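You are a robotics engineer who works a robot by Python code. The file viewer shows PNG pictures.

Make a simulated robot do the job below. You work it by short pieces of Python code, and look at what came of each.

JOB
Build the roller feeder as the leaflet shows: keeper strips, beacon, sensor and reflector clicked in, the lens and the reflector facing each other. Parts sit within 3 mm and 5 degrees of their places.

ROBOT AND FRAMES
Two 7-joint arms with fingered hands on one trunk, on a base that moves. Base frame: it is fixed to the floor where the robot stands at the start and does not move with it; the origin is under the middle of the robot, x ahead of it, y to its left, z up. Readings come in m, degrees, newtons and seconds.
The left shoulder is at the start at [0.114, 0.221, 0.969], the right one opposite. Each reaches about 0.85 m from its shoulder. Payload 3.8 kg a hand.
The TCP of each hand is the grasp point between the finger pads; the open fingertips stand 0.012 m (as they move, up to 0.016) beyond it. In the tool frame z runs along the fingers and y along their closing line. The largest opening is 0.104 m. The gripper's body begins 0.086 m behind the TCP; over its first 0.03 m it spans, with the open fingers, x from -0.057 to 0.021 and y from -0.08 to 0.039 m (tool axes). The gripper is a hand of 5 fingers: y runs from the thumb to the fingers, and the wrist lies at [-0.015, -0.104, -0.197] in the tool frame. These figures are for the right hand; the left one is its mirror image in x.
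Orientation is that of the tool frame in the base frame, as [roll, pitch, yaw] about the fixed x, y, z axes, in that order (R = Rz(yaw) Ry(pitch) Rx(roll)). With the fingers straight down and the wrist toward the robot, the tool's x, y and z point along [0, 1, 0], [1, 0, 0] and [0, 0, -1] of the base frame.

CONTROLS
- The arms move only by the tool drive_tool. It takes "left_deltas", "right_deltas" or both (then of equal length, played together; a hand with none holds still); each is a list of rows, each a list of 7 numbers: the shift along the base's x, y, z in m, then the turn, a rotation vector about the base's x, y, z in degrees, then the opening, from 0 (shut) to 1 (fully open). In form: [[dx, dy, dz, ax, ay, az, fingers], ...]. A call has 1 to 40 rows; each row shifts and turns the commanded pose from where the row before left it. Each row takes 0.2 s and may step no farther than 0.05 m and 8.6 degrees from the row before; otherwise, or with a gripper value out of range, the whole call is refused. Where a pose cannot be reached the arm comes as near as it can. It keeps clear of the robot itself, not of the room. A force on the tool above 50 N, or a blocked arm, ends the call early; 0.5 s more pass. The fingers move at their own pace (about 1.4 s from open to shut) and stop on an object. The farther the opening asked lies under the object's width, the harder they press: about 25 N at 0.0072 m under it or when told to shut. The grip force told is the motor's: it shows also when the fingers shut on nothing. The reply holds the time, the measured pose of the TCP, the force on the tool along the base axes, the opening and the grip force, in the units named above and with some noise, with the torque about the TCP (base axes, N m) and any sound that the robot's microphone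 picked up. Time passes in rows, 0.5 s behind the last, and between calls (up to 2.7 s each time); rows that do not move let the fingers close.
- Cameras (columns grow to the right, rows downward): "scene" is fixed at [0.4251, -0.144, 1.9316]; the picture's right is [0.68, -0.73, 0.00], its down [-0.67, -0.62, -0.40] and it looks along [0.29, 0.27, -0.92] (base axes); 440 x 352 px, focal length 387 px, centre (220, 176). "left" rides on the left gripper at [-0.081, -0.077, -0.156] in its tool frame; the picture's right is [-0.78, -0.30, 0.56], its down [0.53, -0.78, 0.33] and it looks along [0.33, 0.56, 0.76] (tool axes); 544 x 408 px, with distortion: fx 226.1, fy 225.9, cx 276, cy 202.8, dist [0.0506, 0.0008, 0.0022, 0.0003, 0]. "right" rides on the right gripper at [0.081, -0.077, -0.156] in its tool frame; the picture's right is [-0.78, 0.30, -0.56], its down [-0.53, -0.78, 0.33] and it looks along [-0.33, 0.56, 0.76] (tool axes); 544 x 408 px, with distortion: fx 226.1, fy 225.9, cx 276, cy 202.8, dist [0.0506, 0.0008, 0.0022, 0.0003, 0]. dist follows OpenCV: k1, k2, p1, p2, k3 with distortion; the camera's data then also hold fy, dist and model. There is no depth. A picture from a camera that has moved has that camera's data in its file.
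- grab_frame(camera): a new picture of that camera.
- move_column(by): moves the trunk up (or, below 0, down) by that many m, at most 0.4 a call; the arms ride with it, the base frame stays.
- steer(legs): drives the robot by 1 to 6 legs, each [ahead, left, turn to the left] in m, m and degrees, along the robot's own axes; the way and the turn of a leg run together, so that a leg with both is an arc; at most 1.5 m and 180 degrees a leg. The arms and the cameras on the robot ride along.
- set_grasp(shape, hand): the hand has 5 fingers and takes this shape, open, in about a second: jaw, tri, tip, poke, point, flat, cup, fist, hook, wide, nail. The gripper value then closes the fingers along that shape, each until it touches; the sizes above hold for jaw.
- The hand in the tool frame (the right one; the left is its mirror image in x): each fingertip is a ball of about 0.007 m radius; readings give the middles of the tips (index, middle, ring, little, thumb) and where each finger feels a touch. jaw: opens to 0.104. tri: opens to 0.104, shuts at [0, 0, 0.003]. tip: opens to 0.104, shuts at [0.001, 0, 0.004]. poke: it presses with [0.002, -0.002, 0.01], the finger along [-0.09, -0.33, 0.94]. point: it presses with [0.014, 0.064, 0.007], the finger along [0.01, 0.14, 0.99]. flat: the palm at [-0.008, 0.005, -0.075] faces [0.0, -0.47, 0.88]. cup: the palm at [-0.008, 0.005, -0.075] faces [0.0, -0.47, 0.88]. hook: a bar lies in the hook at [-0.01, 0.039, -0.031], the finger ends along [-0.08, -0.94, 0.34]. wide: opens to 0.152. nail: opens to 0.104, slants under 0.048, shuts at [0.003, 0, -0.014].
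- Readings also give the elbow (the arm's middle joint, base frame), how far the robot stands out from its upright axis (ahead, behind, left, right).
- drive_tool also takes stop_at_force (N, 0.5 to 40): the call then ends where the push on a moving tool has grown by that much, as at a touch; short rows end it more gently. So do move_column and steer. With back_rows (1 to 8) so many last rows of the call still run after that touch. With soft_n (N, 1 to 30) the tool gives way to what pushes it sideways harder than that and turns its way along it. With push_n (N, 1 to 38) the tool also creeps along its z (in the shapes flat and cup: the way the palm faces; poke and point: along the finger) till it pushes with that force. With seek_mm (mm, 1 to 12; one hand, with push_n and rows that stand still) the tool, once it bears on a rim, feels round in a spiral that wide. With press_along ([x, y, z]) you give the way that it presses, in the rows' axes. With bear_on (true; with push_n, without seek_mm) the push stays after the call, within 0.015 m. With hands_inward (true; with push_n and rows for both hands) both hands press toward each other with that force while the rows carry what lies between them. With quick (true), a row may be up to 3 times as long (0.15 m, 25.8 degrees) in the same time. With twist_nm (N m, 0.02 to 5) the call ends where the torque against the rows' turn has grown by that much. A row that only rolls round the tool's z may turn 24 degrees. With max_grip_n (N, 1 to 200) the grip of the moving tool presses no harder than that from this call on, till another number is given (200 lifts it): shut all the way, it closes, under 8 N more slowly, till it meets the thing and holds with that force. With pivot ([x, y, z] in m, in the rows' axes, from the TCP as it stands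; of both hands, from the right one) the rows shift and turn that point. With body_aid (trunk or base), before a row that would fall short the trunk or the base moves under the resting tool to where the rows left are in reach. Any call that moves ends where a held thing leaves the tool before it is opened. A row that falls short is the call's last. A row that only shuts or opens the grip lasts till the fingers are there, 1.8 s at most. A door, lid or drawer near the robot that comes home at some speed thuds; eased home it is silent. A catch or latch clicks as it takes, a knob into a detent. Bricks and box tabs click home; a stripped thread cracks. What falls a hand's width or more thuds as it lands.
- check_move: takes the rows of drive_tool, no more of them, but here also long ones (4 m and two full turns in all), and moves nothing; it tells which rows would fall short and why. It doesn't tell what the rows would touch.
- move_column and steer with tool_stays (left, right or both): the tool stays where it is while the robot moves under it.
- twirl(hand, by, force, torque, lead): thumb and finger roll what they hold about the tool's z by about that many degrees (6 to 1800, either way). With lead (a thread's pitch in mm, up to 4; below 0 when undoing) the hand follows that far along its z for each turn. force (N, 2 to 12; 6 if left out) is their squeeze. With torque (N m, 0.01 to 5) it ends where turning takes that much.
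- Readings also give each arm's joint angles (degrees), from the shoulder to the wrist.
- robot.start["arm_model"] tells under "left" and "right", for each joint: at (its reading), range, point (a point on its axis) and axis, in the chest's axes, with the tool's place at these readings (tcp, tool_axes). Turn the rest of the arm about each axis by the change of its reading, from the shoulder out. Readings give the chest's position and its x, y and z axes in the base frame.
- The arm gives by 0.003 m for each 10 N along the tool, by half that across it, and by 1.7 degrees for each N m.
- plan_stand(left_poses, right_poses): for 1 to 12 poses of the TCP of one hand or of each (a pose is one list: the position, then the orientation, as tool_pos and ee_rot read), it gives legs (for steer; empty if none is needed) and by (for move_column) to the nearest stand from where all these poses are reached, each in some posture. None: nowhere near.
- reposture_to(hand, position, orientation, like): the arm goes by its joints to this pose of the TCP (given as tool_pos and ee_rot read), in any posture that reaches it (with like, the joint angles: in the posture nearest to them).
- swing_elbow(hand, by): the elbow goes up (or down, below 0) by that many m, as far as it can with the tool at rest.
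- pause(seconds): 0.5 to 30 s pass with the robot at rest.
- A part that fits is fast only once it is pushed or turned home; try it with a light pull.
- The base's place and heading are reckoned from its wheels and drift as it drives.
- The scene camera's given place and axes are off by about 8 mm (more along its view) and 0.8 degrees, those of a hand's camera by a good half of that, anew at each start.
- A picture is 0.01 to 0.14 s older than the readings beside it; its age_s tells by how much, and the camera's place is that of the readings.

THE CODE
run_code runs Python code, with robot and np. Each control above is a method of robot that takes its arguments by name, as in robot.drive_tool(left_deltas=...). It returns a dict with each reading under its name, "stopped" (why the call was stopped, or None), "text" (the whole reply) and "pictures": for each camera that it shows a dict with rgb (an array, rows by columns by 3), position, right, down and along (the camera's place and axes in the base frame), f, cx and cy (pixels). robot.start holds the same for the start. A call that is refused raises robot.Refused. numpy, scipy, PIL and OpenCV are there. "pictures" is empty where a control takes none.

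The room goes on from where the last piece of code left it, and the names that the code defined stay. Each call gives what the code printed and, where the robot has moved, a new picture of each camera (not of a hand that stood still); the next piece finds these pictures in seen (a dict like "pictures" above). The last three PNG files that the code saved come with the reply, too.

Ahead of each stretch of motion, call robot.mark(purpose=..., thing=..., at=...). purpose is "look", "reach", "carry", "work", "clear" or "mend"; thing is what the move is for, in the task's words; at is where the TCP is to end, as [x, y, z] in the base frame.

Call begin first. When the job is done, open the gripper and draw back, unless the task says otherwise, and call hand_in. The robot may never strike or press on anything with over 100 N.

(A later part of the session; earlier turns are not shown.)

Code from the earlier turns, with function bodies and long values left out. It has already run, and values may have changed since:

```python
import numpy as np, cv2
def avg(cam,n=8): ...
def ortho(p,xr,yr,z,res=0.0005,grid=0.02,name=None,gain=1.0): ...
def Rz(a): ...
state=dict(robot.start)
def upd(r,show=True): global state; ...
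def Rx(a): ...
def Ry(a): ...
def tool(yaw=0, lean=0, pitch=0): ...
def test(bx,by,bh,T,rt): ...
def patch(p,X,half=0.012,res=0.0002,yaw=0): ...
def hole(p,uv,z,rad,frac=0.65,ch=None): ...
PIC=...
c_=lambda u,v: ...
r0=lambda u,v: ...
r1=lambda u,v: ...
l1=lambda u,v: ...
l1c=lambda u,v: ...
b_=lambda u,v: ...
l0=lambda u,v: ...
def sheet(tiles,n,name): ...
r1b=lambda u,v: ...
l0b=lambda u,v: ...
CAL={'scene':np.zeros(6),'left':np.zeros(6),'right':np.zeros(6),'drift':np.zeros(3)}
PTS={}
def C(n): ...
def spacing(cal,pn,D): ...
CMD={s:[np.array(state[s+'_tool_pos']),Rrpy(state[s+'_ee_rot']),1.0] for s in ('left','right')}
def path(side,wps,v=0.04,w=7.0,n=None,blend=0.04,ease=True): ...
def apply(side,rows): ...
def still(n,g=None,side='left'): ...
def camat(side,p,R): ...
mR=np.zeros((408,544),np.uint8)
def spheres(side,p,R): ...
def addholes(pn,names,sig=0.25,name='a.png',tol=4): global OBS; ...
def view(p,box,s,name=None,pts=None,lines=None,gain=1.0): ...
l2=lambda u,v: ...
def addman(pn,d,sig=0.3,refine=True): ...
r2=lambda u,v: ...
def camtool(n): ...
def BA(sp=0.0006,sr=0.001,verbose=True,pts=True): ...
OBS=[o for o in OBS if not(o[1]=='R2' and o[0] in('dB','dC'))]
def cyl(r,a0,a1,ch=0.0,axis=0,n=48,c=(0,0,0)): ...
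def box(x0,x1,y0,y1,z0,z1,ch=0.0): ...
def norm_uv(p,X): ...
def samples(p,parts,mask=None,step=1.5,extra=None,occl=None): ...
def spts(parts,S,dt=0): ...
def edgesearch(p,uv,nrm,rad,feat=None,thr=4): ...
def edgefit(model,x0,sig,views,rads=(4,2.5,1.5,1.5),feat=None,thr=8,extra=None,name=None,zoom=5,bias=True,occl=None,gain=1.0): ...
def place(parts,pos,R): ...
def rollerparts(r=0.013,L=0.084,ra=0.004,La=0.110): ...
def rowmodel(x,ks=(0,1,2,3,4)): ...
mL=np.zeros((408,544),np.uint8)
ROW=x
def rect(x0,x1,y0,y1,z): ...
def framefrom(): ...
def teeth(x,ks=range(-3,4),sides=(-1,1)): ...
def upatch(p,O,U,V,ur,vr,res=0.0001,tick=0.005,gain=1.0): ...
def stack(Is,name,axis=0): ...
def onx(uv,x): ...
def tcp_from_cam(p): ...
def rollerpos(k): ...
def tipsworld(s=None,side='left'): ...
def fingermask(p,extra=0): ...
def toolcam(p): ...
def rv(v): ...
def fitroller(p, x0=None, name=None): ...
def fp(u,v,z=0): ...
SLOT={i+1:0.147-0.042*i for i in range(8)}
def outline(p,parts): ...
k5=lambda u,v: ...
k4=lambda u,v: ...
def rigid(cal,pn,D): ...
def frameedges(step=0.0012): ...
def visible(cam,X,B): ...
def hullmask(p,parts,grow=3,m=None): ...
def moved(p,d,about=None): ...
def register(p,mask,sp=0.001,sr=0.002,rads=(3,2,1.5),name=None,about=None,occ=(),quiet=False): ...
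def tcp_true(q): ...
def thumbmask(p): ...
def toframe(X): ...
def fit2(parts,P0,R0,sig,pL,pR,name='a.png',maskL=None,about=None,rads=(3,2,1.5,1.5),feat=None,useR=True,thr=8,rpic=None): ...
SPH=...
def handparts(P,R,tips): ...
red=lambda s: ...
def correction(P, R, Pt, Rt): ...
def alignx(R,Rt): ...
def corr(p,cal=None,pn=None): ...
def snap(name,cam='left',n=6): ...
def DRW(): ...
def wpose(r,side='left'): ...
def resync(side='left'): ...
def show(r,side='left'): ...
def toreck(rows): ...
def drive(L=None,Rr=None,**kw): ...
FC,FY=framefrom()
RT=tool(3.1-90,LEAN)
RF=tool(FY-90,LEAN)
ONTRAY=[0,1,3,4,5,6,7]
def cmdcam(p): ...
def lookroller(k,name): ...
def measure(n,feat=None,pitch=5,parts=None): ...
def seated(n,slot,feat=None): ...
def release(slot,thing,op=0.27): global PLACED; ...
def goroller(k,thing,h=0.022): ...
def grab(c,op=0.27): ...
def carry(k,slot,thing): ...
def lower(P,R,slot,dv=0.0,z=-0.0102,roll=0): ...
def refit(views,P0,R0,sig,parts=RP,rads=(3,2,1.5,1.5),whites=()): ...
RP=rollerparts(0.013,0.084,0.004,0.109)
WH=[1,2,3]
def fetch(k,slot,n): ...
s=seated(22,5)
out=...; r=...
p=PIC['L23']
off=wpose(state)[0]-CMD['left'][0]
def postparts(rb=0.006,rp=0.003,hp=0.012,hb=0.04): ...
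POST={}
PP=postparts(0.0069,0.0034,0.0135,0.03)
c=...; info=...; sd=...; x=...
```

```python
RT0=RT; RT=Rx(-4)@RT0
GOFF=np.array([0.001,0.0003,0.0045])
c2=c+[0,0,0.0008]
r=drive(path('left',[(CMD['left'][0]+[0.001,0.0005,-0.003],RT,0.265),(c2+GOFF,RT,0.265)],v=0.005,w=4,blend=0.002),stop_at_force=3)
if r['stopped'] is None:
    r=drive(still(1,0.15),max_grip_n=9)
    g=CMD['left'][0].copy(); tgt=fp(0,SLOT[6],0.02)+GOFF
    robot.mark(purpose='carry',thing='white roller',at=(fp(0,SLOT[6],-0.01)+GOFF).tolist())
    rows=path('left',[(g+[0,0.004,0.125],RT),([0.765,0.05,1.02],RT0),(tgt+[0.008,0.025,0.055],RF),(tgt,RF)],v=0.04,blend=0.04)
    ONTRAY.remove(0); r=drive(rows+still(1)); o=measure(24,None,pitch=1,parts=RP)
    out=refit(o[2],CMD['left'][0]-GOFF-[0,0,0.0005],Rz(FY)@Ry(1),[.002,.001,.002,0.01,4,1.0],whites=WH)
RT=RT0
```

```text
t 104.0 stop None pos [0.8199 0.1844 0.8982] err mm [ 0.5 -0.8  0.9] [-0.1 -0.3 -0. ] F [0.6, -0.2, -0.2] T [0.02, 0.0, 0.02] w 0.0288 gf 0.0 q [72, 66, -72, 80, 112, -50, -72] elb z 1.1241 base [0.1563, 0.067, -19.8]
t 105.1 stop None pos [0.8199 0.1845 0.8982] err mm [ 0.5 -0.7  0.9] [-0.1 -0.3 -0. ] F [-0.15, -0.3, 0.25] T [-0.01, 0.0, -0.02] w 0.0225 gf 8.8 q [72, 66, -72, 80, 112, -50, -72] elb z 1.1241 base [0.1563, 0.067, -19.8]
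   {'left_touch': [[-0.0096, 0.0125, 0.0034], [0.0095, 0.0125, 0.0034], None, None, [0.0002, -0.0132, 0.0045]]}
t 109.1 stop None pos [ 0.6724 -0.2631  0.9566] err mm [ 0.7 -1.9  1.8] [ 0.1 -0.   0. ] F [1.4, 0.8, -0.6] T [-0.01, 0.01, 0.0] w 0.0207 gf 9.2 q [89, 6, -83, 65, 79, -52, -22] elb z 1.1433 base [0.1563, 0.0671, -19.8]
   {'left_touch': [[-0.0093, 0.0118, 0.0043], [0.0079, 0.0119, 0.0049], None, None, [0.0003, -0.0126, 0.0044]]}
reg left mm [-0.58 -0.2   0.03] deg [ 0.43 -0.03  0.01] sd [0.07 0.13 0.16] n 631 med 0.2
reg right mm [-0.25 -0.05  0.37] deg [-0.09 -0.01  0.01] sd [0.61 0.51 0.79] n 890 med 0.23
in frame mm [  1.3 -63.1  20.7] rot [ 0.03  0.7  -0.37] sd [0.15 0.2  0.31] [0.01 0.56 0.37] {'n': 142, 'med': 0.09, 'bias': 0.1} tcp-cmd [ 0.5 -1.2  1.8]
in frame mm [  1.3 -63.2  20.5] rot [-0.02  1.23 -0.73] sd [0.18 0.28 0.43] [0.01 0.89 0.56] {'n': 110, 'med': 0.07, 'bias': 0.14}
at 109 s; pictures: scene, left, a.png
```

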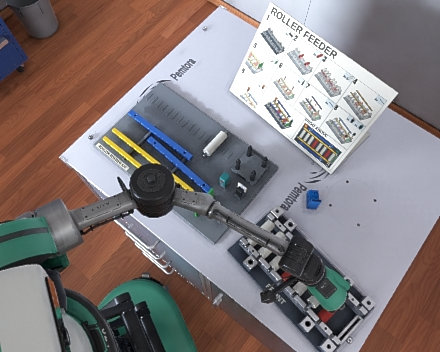

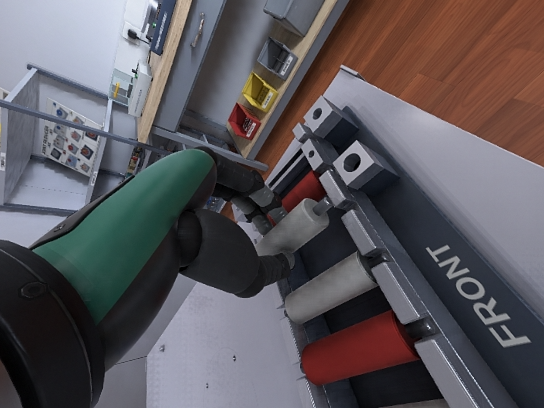

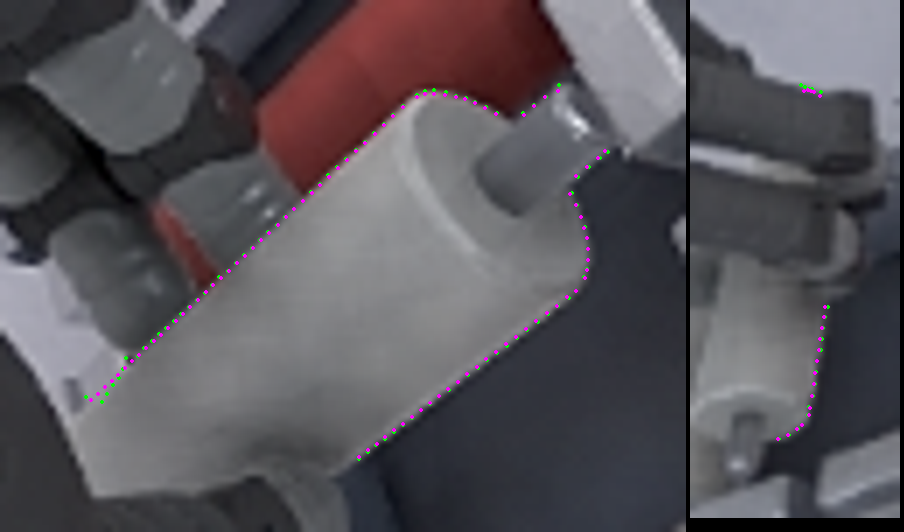

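```python
r=lower(o[0],o[1],6,dv=-0.0003,z=-0.007); s=seated(25,6)
if r['stopped'] is None and toframe(s[0])[2]<-0.005:
    r=release(6,'white roller',0.26); WH.append(6); GOFF=np.array([-0.001,0,0.0038])
    g0=CMD['left'][0].copy(); g=rollerpos(1)+GOFF
    robot.mark(purpose='reach',thing='white roller',at=g.tolist())
    r=drive(path('left',[(g0+[0,0,0.075],None,0.27),([0.76,0.10,1.015],RT,0.27),(g+[0,0,0.095],RT,0.27),(g+[0,0,0.022],RT,0.27)],v=0.042,blend=0.045))
    p=snap('L26'); off=wpose(state)[0]-CMD['left'][0]
    x,sd,info=edgefit(lambda x:place(RP,x[:3],Rz(x[3])),np.r_[rollerpos(1)-off,3.1],[.002,.002,.0007,0.5],[(cmdcam(p),fingermask(p))],name='b.png',bias=False); print((x[:3]-rollerpos(1))*1000,x[3],info); c=x[:3]
```

```text
t 111.2 stop None pos [ 0.6709 -0.2618  0.9284] err mm [ 0.6 -0.4  1.3] [-0.2  0.   0.2] F [0.3, 0.9, -0.1] T [-0.03, -0.02, -0.02] w 0.02 gf 9.3 q [87, 6, -85, 66, 76, -50, -20] elb z 1.1286 base [0.1563, 0.067, -19.8]
   {'left_touch': [[-0.0092, 0.0124, 0.0053], [0.008, 0.0106, 0.0058], None, None, [-0.0007, -0.0131, 0.0037]]}
reg left mm [0.38 0.01 0.38] deg [ 0.11 -0.59  0.01] sd [0.07 0.12 0.13] n 571 med 0.19
reg right mm [-0.29 -0.26  0.35] deg [-0.08 -0.02  0.02] sd [0.63 0.54 0.78] n 807 med 0.22
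in frame mm [ -2.  -63.1  -7.7] rot [-0.29  2.96  0.3 ] sd [0.22 0.31 0.44] [0.01 0.9  0.66] {'n': 108, 'med': 0.07, 'bias': 0.07} tcp-cmd [ 0.8 -0.5  2. ]
t 112.5 stop None pos [ 0.6709 -0.262   0.9285] err mm [ 0.6 -0.6  1.4] [-0.2  0.   0.2] F [0.04, -0.14, -0.06] T [0.01, 0.01, -0.04] w 0.027 gf 0.0 q [87, 6, -85, 66, 76, -50, -20] elb z 1.1286 base [0.1563, 0.067, -19.8]
t 116.6 stop None pos [0.8146 0.2275 0.9213] err mm [-1.  -0.8  1.4] [-0.1 -0.  -0.2] F [-1.1, 0.1, 0.2] T [0.0, 0.04, 0.02] w 0.0282 gf 0.0 q [74, 71, -72, 82, 111, -56, -72] elb z 1.1405 base [0.1563, 0.067, -19.8]
[ 1.7984  0.7654 -1.4412] 3.0480841673274437 {'n': 92, 'med': 0.05, 'bias': -0.0}
at 117 s; pictures: scene, left, a.png, b.png
```

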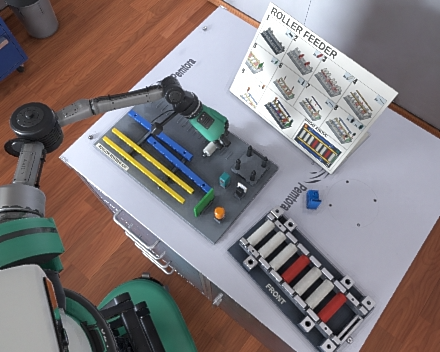

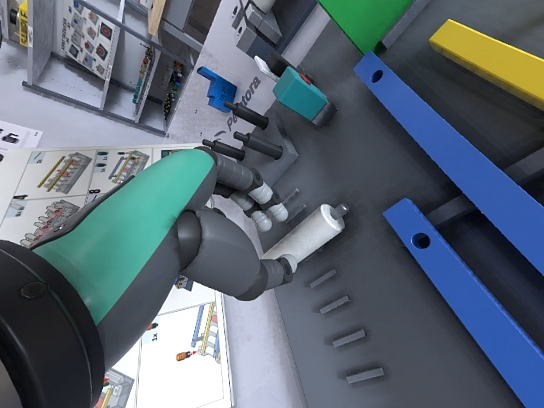

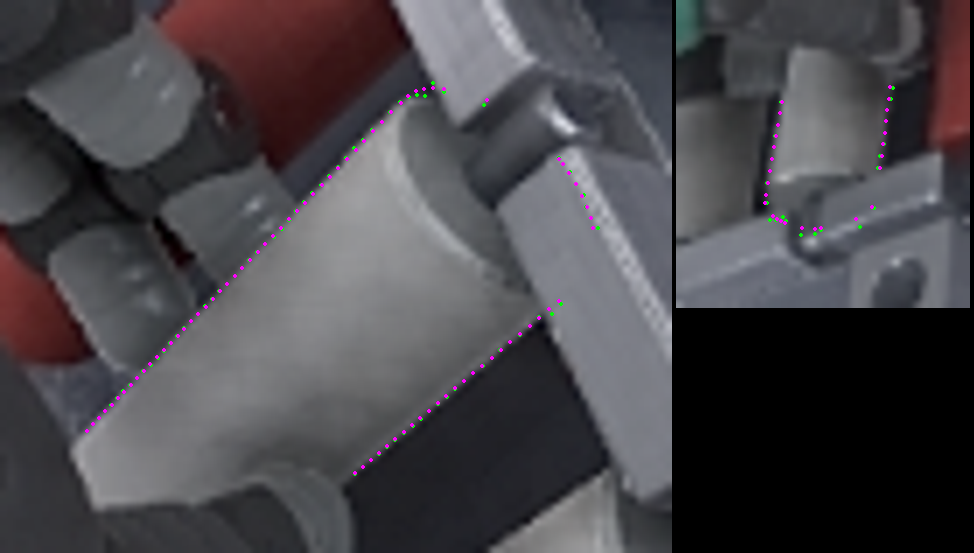

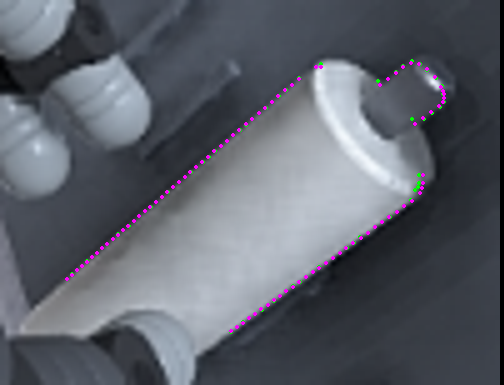

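```python
c=rollerpos(1)+[0.0002,0.0007,-0.001]
if grab(c):
    g=CMD['left'][0].copy(); ONTRAY.remove(1)
    robot.mark(purpose='carry',thing='white roller',at=(fp(0,SLOT[8],-0.01)+GOFF).tolist())
    r=drive(path('left',[(g+[0,0,0.12],RT),([0.74,0.06,1.02],RF),([0.675,-0.14,1.01],RF)],v=0.04,blend=0.045))
    before=dict(state)
    r=upd(robot.steer(legs=[[0.054,-0.140,0]]),False); show(r); show(r,'right')
    STAND=3; CAL['drift3']=CAL['drift2'].copy()
    snap('L27'); snap('R27','right',10)
```

```text
t 118.2 stop None pos [0.8155 0.2288 0.8995] err mm [-0.3 -0.2  2.6] [ 0.  -0.  -0.1] F [0.2, 0.6, -0.6] T [0.01, -0.04, 0.02] w 0.0282 gf 0.0 q [72, 70, -72, 81, 112, -54, -74] elb z 1.1337 base [0.1563, 0.067, -19.8]
t 119.3 stop None pos [0.8155 0.2286 0.8999] err mm [-0.3 -0.4  3. ] [ 0.  -0.  -0.1] F [0.07, -0.36, 0.48] T [-0.01, -0.01, -0.03] w 0.0194 gf 8.5 q [72, 70, -72, 81, 112, -54, -74] elb z 1.1337 base [0.1563, 0.067, -19.8]
   {'left_touch': [[-0.009, 0.0119, 0.0035], [0.0082, 0.012, 0.0044], None, None, [-0.0004, -0.013, 0.0039]]}
t 122.8 stop None pos [ 0.6773 -0.1399  1.0102] err mm [2.3 0.1 0.2] [-0.  -0.2  0.1] F [0.4, 0.2, -0.4] T [-0.03, 0.02, 0.03] w 0.019 gf 8.7 q [92, 31, -81, 92, 83, -58, -19] elb z 1.1632 base [0.1563, 0.067, -19.8]
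   {'left_touch': [[-0.009, 0.0122, 0.0045], [0.0075, 0.0114, 0.004], None, None, [0.0004, -0.0129, 0.0039]]}
t 124.7 stop None pos [ 0.6779 -0.289   1.0106] err mm [   2.9 -149.     0.6] [-0.2 -0.3 -0.2] F [-0.9, 0.0, -0.1] T [-0.01, 0.0, 0.01] w 0.0192 gf 8.9 q [92, 31, -81, 92, 83, -58, -19] elb z 1.1647 base [0.1577, -0.0818, -20.0]
   {'left_touch': [[-0.0087, 0.0119, 0.0041], [0.0093, 0.011, 0.0047], None, None, [-0.0014, -0.0134, 0.0037]]}
t 124.7 stop None pos [ 0.5168 -0.6089  1.1003] err mm [   1.9 -151.6   -0.3] [ 0.1 -0.1 -0.1] F [0.0, -0.1, 0.0] T [-0.03, 0.01, -0.02] w 0.1034 gf 0.0 q [102, 95, -92, 101, -48, 40, -159] elb z 1.1767 base [0.1577, -0.0818, -20.0]
   {'left_touch': [[-0.0087, 0.0119, 0.0041], [0.0093, 0.011, 0.0047], None, None, [-0.0014, -0.0134, 0.0037]]}
at 125 s; pictures: scene, right, left
```

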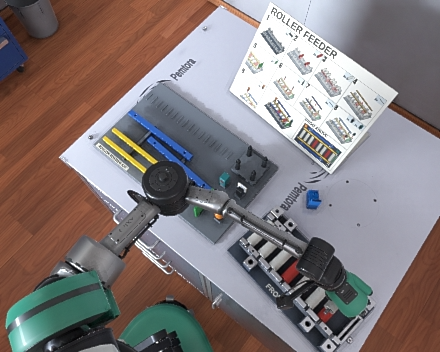

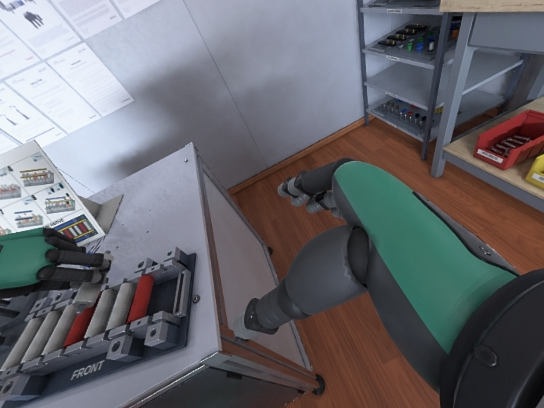

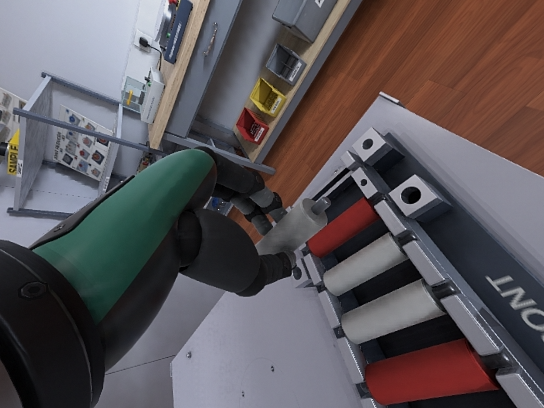

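```python
PIC['L27']['loose']=3; PIC['R27']['loose']=3
addholes('L27',['pFR','ref','hFR'],name=None); addholes('R27',['pFR','ref','pBR','sen'],name=None,sig=0.4)
resync('left'); resync('right')
tgt=fp(0,SLOT[8],0.02)+GOFF
r=drive(path('left',[(tgt+[0,0,0.025],RF),(tgt,RF)],v=0.025)+still(1))
o=measure(28,None,pitch=3,parts=RP)
addholes('L28',['pFR','ref','hFR'],name=None)
```

```text
pFR 14.9 [2.3 1.5] [-0.4  2.2  0. ]
ref 11.3 [1.4 0.8] [-0.4  2.   0. ]
hFR 7.2 [1.5 1.2] [-0.3  2.1  0. ]
pFR 14.5 [-1.2  0.6] [-0.1  2.   0. ]
ref 10.6 [-1.2  0.7] [-0.2  2.1  0. ]
pBR 14.2 [-1.1  0.3] [0.5 2.7 0. ]
sen 10.2 [-1.   0.4] [0.3 2.3 0. ]
t 126.4 stop None pos [ 0.6622 -0.3468  0.9531] err mm [ 0.5 -1.6 -1. ] [-0.1  0.  -0.1] F [-0.6, -0.4, -0.1] T [0.05, 0.0, -0.01] w 0.0195 gf 9.5 q [88, 21, -84, 84, 76, -53, -16] elb z 1.1357 base [0.1577, -0.0815, -20.0]
   {'left_touch': [[-0.0088, 0.0116, 0.0037], [0.0088, 0.0108, 0.0045], None, None, [-0.001, -0.0132, 0.0036]]}
reg left mm [-0.27 -0.75 -1.02] deg [ 0.02 -0.01 -0.13] sd [0.07 0.07 0.13] n 630 med 0.24
reg right mm [ 0.13 -0.63  0.14] deg [-0.13 -0.02  0.03] sd [0.7  0.68 0.84] n 524 med 0.17
in frame mm [  -0.  -147.9   18.2] rot [ 0.23  0.62 -0.  ] sd [0.14 0.16 0.23] [0.01 0.41 0.29] {'n': 150, 'med': 0.12, 'bias': -0.03} tcp-cmd [ 0.4 -1.4 -0.9]
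pFR 14.8 [0.1 1.2] [0.4 0.5 0. ]
ref 11.3 [-0.4  0.6] [0.5 0.1 0. ]
hFR 7.1 [-0.3  0.8] [0.5 0.3 0. ]
at 126 s; pictures: scene, left, a.png
```

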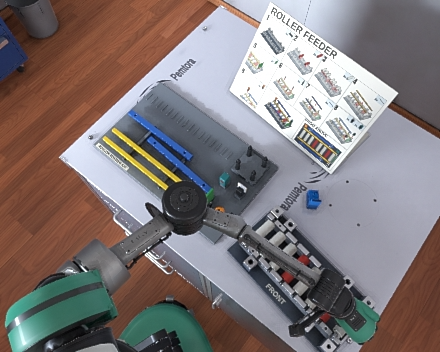

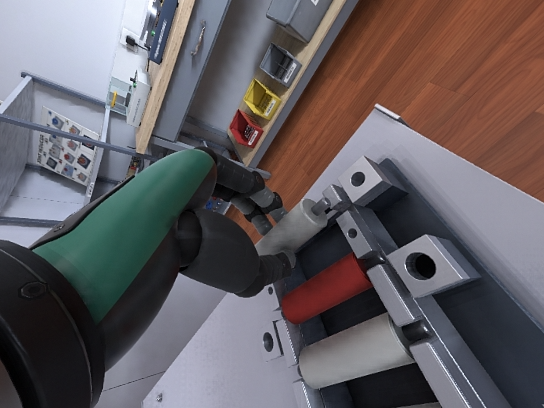

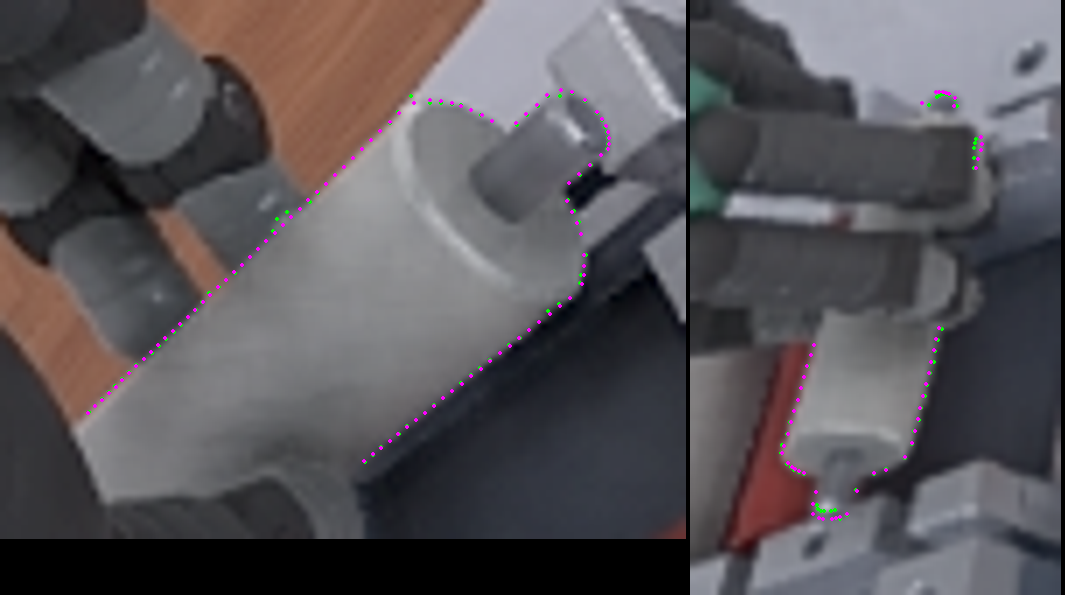

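```python
OBS=[o_ for o_ in OBS if o_[1] not in('L27','R27')]
r=lower(o[0],o[1],8,z=-0.010); s=seated(29,8)
yel=lambda s:(0.5*(s[...,0]+s[...,1])-s[...,2])
S2=dict(avg('scene',3),kind='scene',stand=1); PIC['S2']=S2
ortho(C('S2'),(0.58,0.76),(0.12,0.52),0.90,0.0003,name='b.png')
view(C('L11'),(330,0,544,200),6,'c.png',gain=1.2)
```

```text
t 128.4 stop None pos [ 0.6613 -0.3451  0.9263] err mm [-0.4 -0.8  0.4] [-0.  -0.1  0.1] F [0.3, -1.2, 0.3] T [0.0, -0.03, -0.02] w 0.0181 gf 9.0 q [87, 21, -87, 85, 73, -50, -15] elb z 1.1277 base [0.1577, -0.0815, -20.0]
   {'left_touch': [[-0.0093, 0.0129, 0.0031], [0.0089, 0.0122, 0.0054], None, None, [0.0003, -0.0127, 0.004]]}
reg left mm [ 0.66 -0.87 -0.12] deg [ 0.03  0.01 -0.11] sd [0.07 0.07 0.12] n 537 med 0.28
reg right mm [ 0.15 -0.63 -0.02] deg [-0.1  -0.01  0.01] sd [0.7  0.84 0.84] n 419 med 0.16
in frame mm [   0.2 -146.7  -10.2] rot [-0.15  1.59  0.79] sd [0.35 0.19 0.25] [0.01 0.51 0.4 ] {'n': 107, 'med': 0.21, 'bias': 0.1} tcp-cmd [ 0.4 -1.  -0.5]
at 128 s; pictures: scene, left, a.png, b.png, c.png
```

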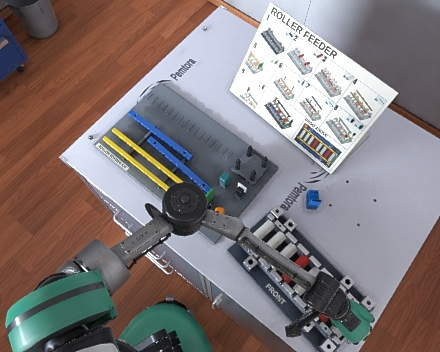

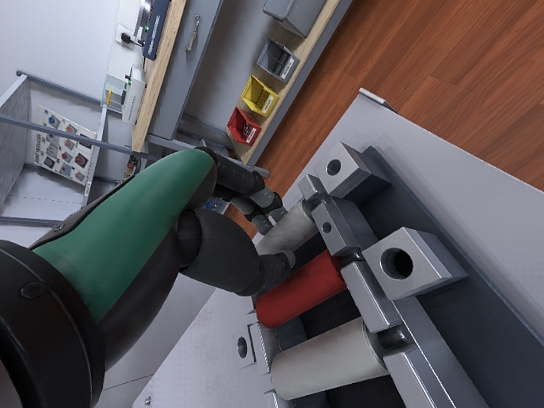

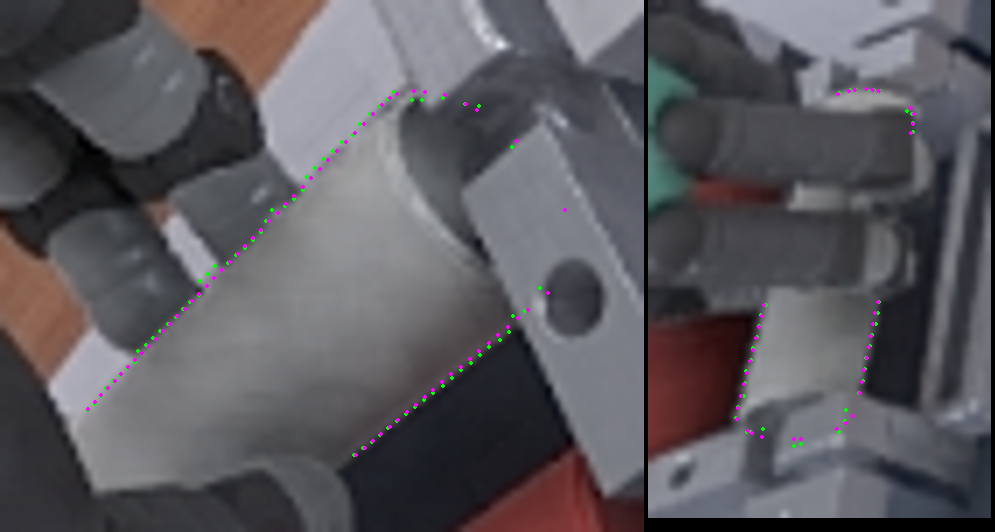

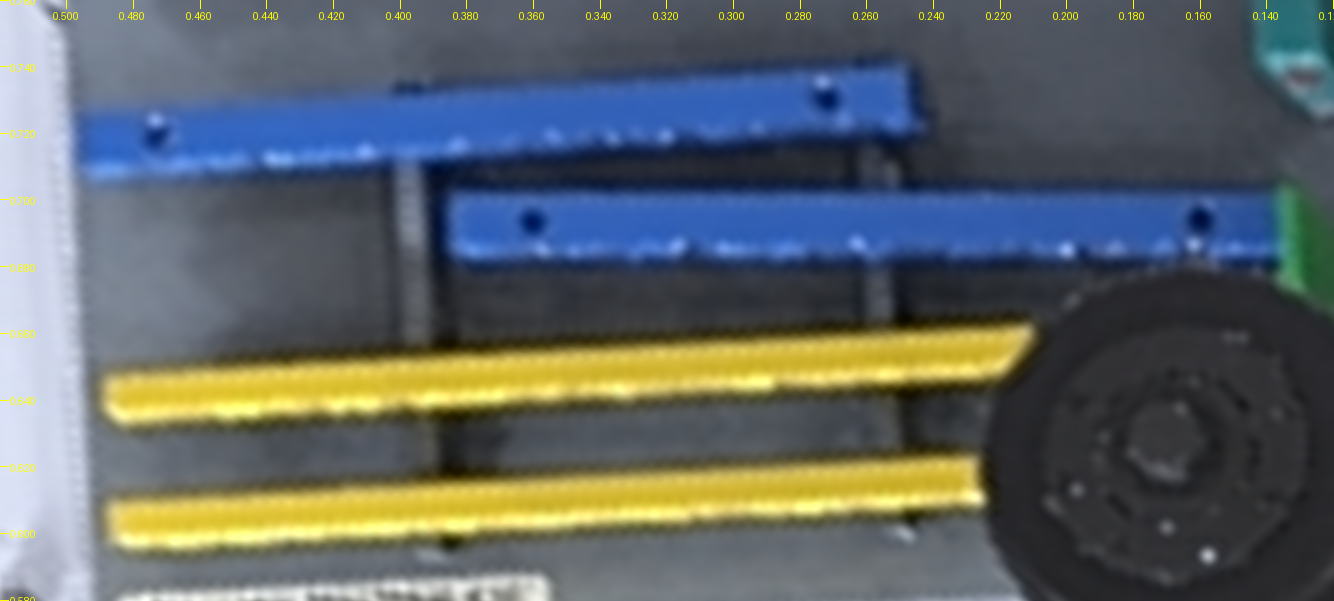

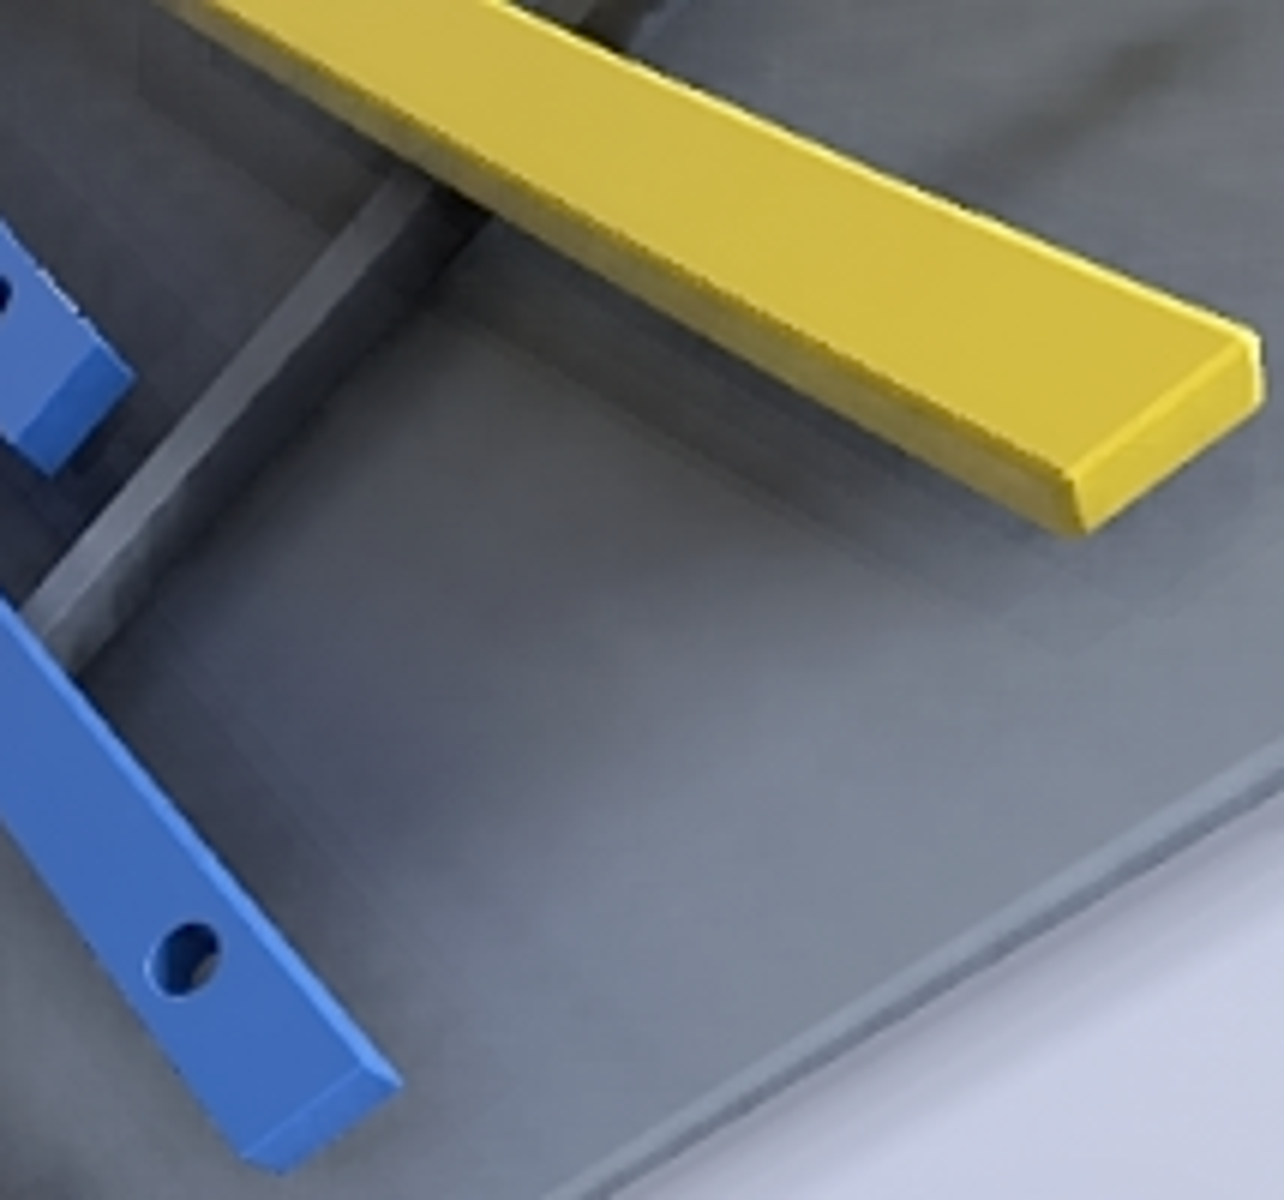

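```python
def barmodel(x): return place([box(-x[4]/2,x[4]/2,-x[5]/2,x[5]/2,-x[6],0,0.0006)],x[:3],Rz(x[3]))
vs=[(C(n),fingermask(PIC[n])) for n in('L2','L3','L7','L8','L11','L14','L17','L20')]+[(C('L0'),mL),(C('R0'),mR)]
STRIP={}
for nm,c0 in(('back',[0.649,0.327,0.897]),('front',[0.6115,0.325,0.897])):
    x,sd,info=edgefit(barmodel,[*c0,3.1,0.012,0.322,0.006],[.003,.004,.003,.5,.002,.005,.003],vs+[(C('S0'),None)],feat=yel,rads=(6,4,2.5,1.5,1.5),name='a.png' if nm=='back' else None,thr=20); STRIP[nm]=x; print(nm,x,(sd*1000).round(2),info)
blue=lambda s:(s[...,2]-0.5*(s[...,0]+s[...,1]))*1.5
RAIL={}
for nm in 'AB':
    a,b=PTS['rail%s_L'%nm],PTS['rail%s_R'%nm]; d=a-b
    x,sd,info=edgefit(barmodel,[*(a+b)/2,np.degrees(np.arctan2(-d[0],d[1])),0.018,0.25,0.01],[.001,.001,.001,.3,.002,.005,.003],vs,feat=blue,rads=(4,2.5,1.5,1.5),thr=20); RAIL[nm]=x; print(nm,x,(a+b)/2,np.linalg.norm(d),info)
green=lambda s:(s[...,1]-0.5*(s[...,0]+s[...,2]))*1.5
vs2=[(C(n),fingermask(PIC[n])) for n in('L2','L7','L23','L26')]+[(C('L0'),mL),(C('R0'),mR),(C('L1'),mL)]
x,sd,info=edgefit(barmodel,[0.658,0.118,0.945,3.1,0.08,0.008,0.055],[.005,.005,.006,1,.006,.003,.008],vs2,feat=green,rads=(8,6,4,2.5,1.5,1.5),name='b.png',thr=20); STOP=x; print(x,(sd*1000).round(2),info)
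view(C('L23'),(330,0,544,130),6,'c.png',gain=1.5)
```

```text
back [0.6491 0.3302 0.9007 3.1062 0.0115 0.3236 0.0005] [0.02 0.09 0.08 7.09 0.05 0.21 0.15] {'n': 2283, 'med': 0.13, 'bias': 0.41}
front [0.6113 0.3271 0.9017 3.1249 0.0116 0.3206 0.0106] [ 0.14  2.53  0.19 11.88  0.11  5.06  0.39] {'n': 1009, 'med': 0.08, 'bias': 0.03}
A [0.6933 0.2601 0.9023 0.1778 0.016  0.2489 0.0111] [0.6931 0.2597 0.9012] 0.200059609409664 {'n': 2799, 'med': 0.17, 'bias': 0.05}
B [0.7243 0.3722 0.9018 3.384  0.0154 0.2492 0.0084] [0.7241 0.3721 0.9012] 0.20031043750036634 {'n': 3801, 'med': 0.31, 'bias': 0.5}
[0.6528 0.1185 0.9502 3.1199 0.0757 0.0072 0.061 ] [  0.07   0.07   0.11 118.75   0.16   0.26   0.19] {'n': 650, 'med': 0.13, 'bias': -0.28}
at 128 s; pictures: b.png, c.png
```

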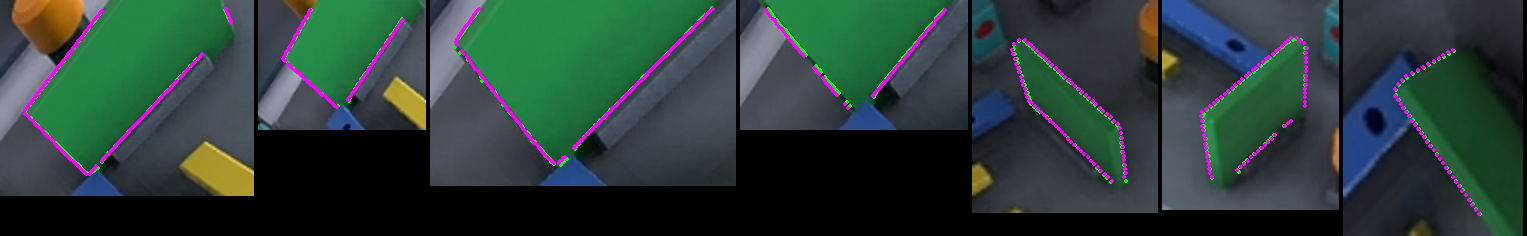

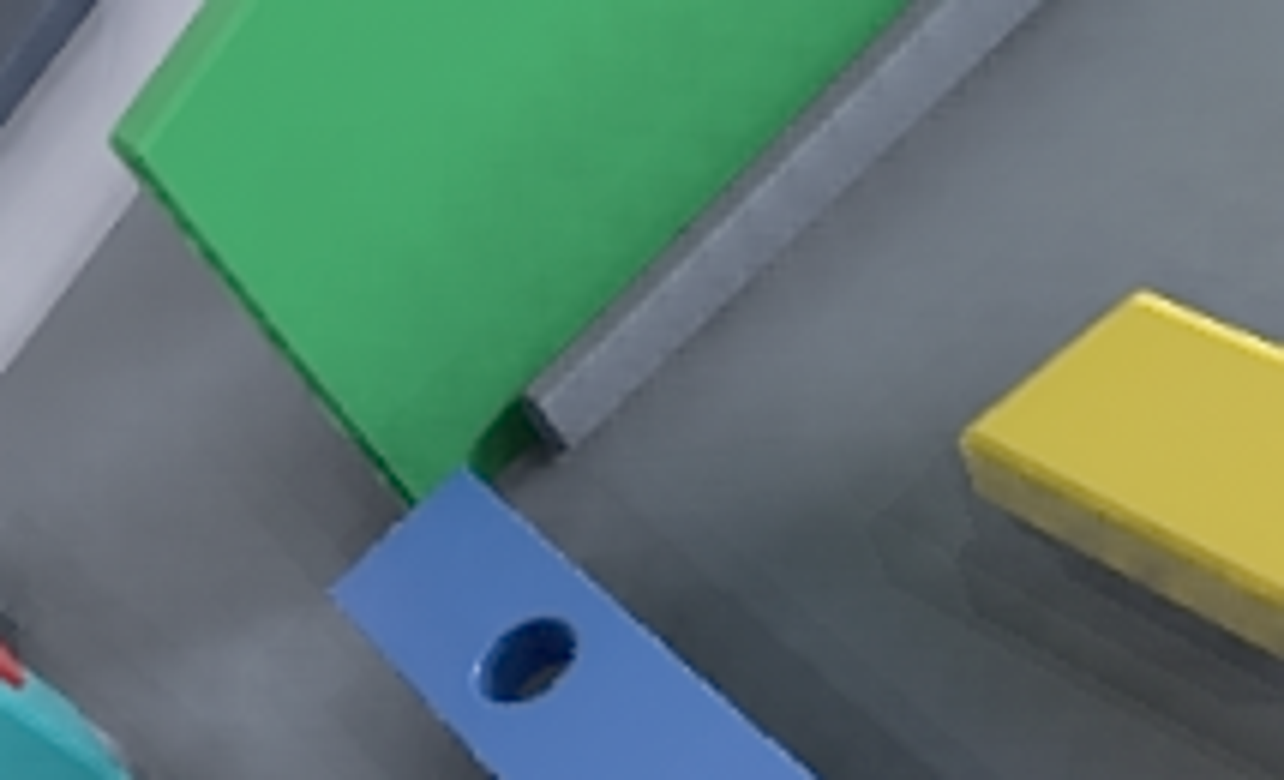

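```python
yeln=lambda s:400*(np.minimum(s[...,0],s[...,1])-s[...,2])/(s.sum(-1)/1.5+30)
for nm in STRIP:
    x,sd,info=edgefit(barmodel,[*STRIP[nm][:2],0.9015,3.1,0.012,0.324,0.010],[.003,.004,.002,.5,.001,.003,.001],vs+[(C('S2'),None)],feat=yeln,rads=(3,2,1.5,1.5),thr=20,name='a.png' if nm=='back' else None); STRIP[nm]=x; print(nm,x,(sd*1000).round(2),info)
r=release(8,'white roller',0.265)
RS=tool(3.1); sb=STRIP['back']; g=np.array([sb[0],sb[1],sb[2]-0.005+0.0037])
robot.mark(purpose='reach',thing='keeper strip',at=g.tolist())
g0=CMD['left'][0].copy()
rows=path('left',[(g0+[0,0,0.08],None,0.265),([0.68,0.12,1.03],tool(-20,3),0.24),(g+[0,-0.02,0.10],RS,0.22),(g+[0,0,0.03],RS,0.2)],v=0.042,blend=0.05)
print(len(rows),robot.check_move(left_deltas=toreck(rows))['text'][:100])
r=drive(rows+still(1,0.2)); print(r['left_fingertips']); p=snap('L30'); snap('R30','right',10); PIC['S3']=dict(avg('scene',3),kind='scene',stand=1)
```

```text
back [0.6484 0.3548 0.9049 2.7025 0.0084 0.3725 0.0162] [ 0.2   3.38  0.16 21.49  0.08  6.72  0.23] {'n': 2343, 'med': 0.41, 'bias': 1.05}
front [0.6108 0.3246 0.9012 3.0676 0.0092 0.3108 0.0058] [ 0.06  0.86  0.36 14.96  0.2   1.87  0.67] {'n': 542, 'med': 0.16, 'bias': 2.27}
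t 129.4 stop None pos [ 0.6612 -0.345   0.9262] err mm [-0.5 -0.7  0.3] [-0.  -0.1 -0. ] F [-0.1, -0.54, 0.24] T [-0.03, 0.0, 0.03] w 0.0259 gf 0.0 q [87, 21, -87, 85, 73, -50, -15] elb z 1.1277 base [0.1576, -0.0815, -20.0]
   {'left_touch': [None, None, None, None, [-0.0031, -0.0299, 0.0053]]}
22 every row is in reach
left fingertips at the last pose, as now bent (base frame): [[0.671, 0.347, 0.
t 134.9 stop None pos [0.6501 0.353  0.9329] err mm [ 1.7 -1.8 -0.7] [0.1 0.3 0.1] F [-0.6, 0.0, 0.1] T [-0.04, -0.01, -0.01] w 0.0226 gf 0.0 q [91, 126, -95, 118, 76, -45, 20] elb z 1.1878 base [0.1576, -0.0815, -20.0]
[[-0.0085, 0.0169, 0.004], [0.0094, 0.0188, 0.0045], [0.0243, -0.007, -0.0562], [0.0367, -0.0089, -0.062], [-0.0002, -0.0195, 0.0031]]
at 135 s; pictures: scene, left
```

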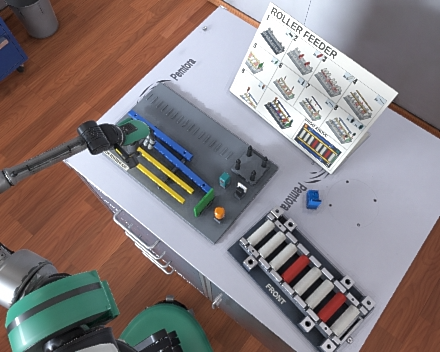

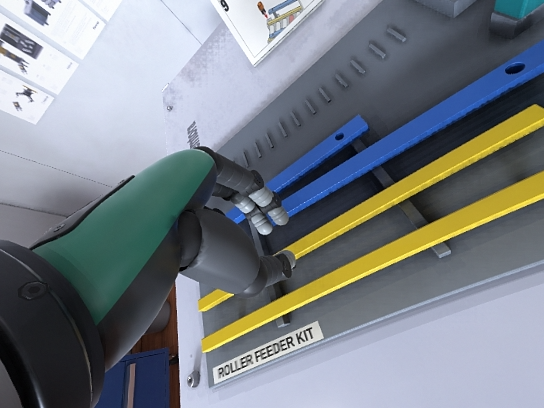

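```python
addholes('L30',['railA_R','railB_R'],name=None)
p=PIC['L30']
vs3=[(C('L30'),fingermask(p)),(C('L0'),mL),(C('R0'),mR),(C('S2'),hullmask(C('S2'),[np.array([0.63,0.17,0.9])+0.07*SPH]))]
for nm,c0 in(('back',[0.6491,0.3292]),('front',[0.6113,0.3271])):
    x,sd,info=edgefit(barmodel,[*c0,0.9015,3.1,0.012,0.324,0.010],[.002,.002,.002,.3,.001,.003,.001],vs3,feat=yel,rads=(3,2,1.5,1.5),thr=25,bias=False,name='a.png' if nm=='back' else None); STRIP[nm]=x; print(nm,x,(sd*1000).round(2),info)
view(C('L30'),(400,80,544,260),8,'b.png',gain=1.6)
view(C('L30'),(180,240,340,390),8,'c.png',gain=1.6)
```

```text
railA_R 8.0 [ 0.9 -0.1] [-0.3 -0.3  0. ]
railB_R 8.2 [ 0.5 -0. ] [-0.3 -0.4  0. ]
back [0.6489 0.3274 0.9026 3.1941 0.0113 0.3176 0.0109] [ 0.15  0.22  0.43 17.73  0.22  0.74  0.51] {'n': 770, 'med': 0.07, 'bias': 0.0}
front [0.611  0.3257 0.9022 3.2019 0.0116 0.3179 0.0106] [ 0.05  0.28  0.35 10.94  0.11  0.56  0.44] {'n': 937, 'med': 0.06, 'bias': 0.0}
at 135 s; pictures: a.png, b.png, c.png
```

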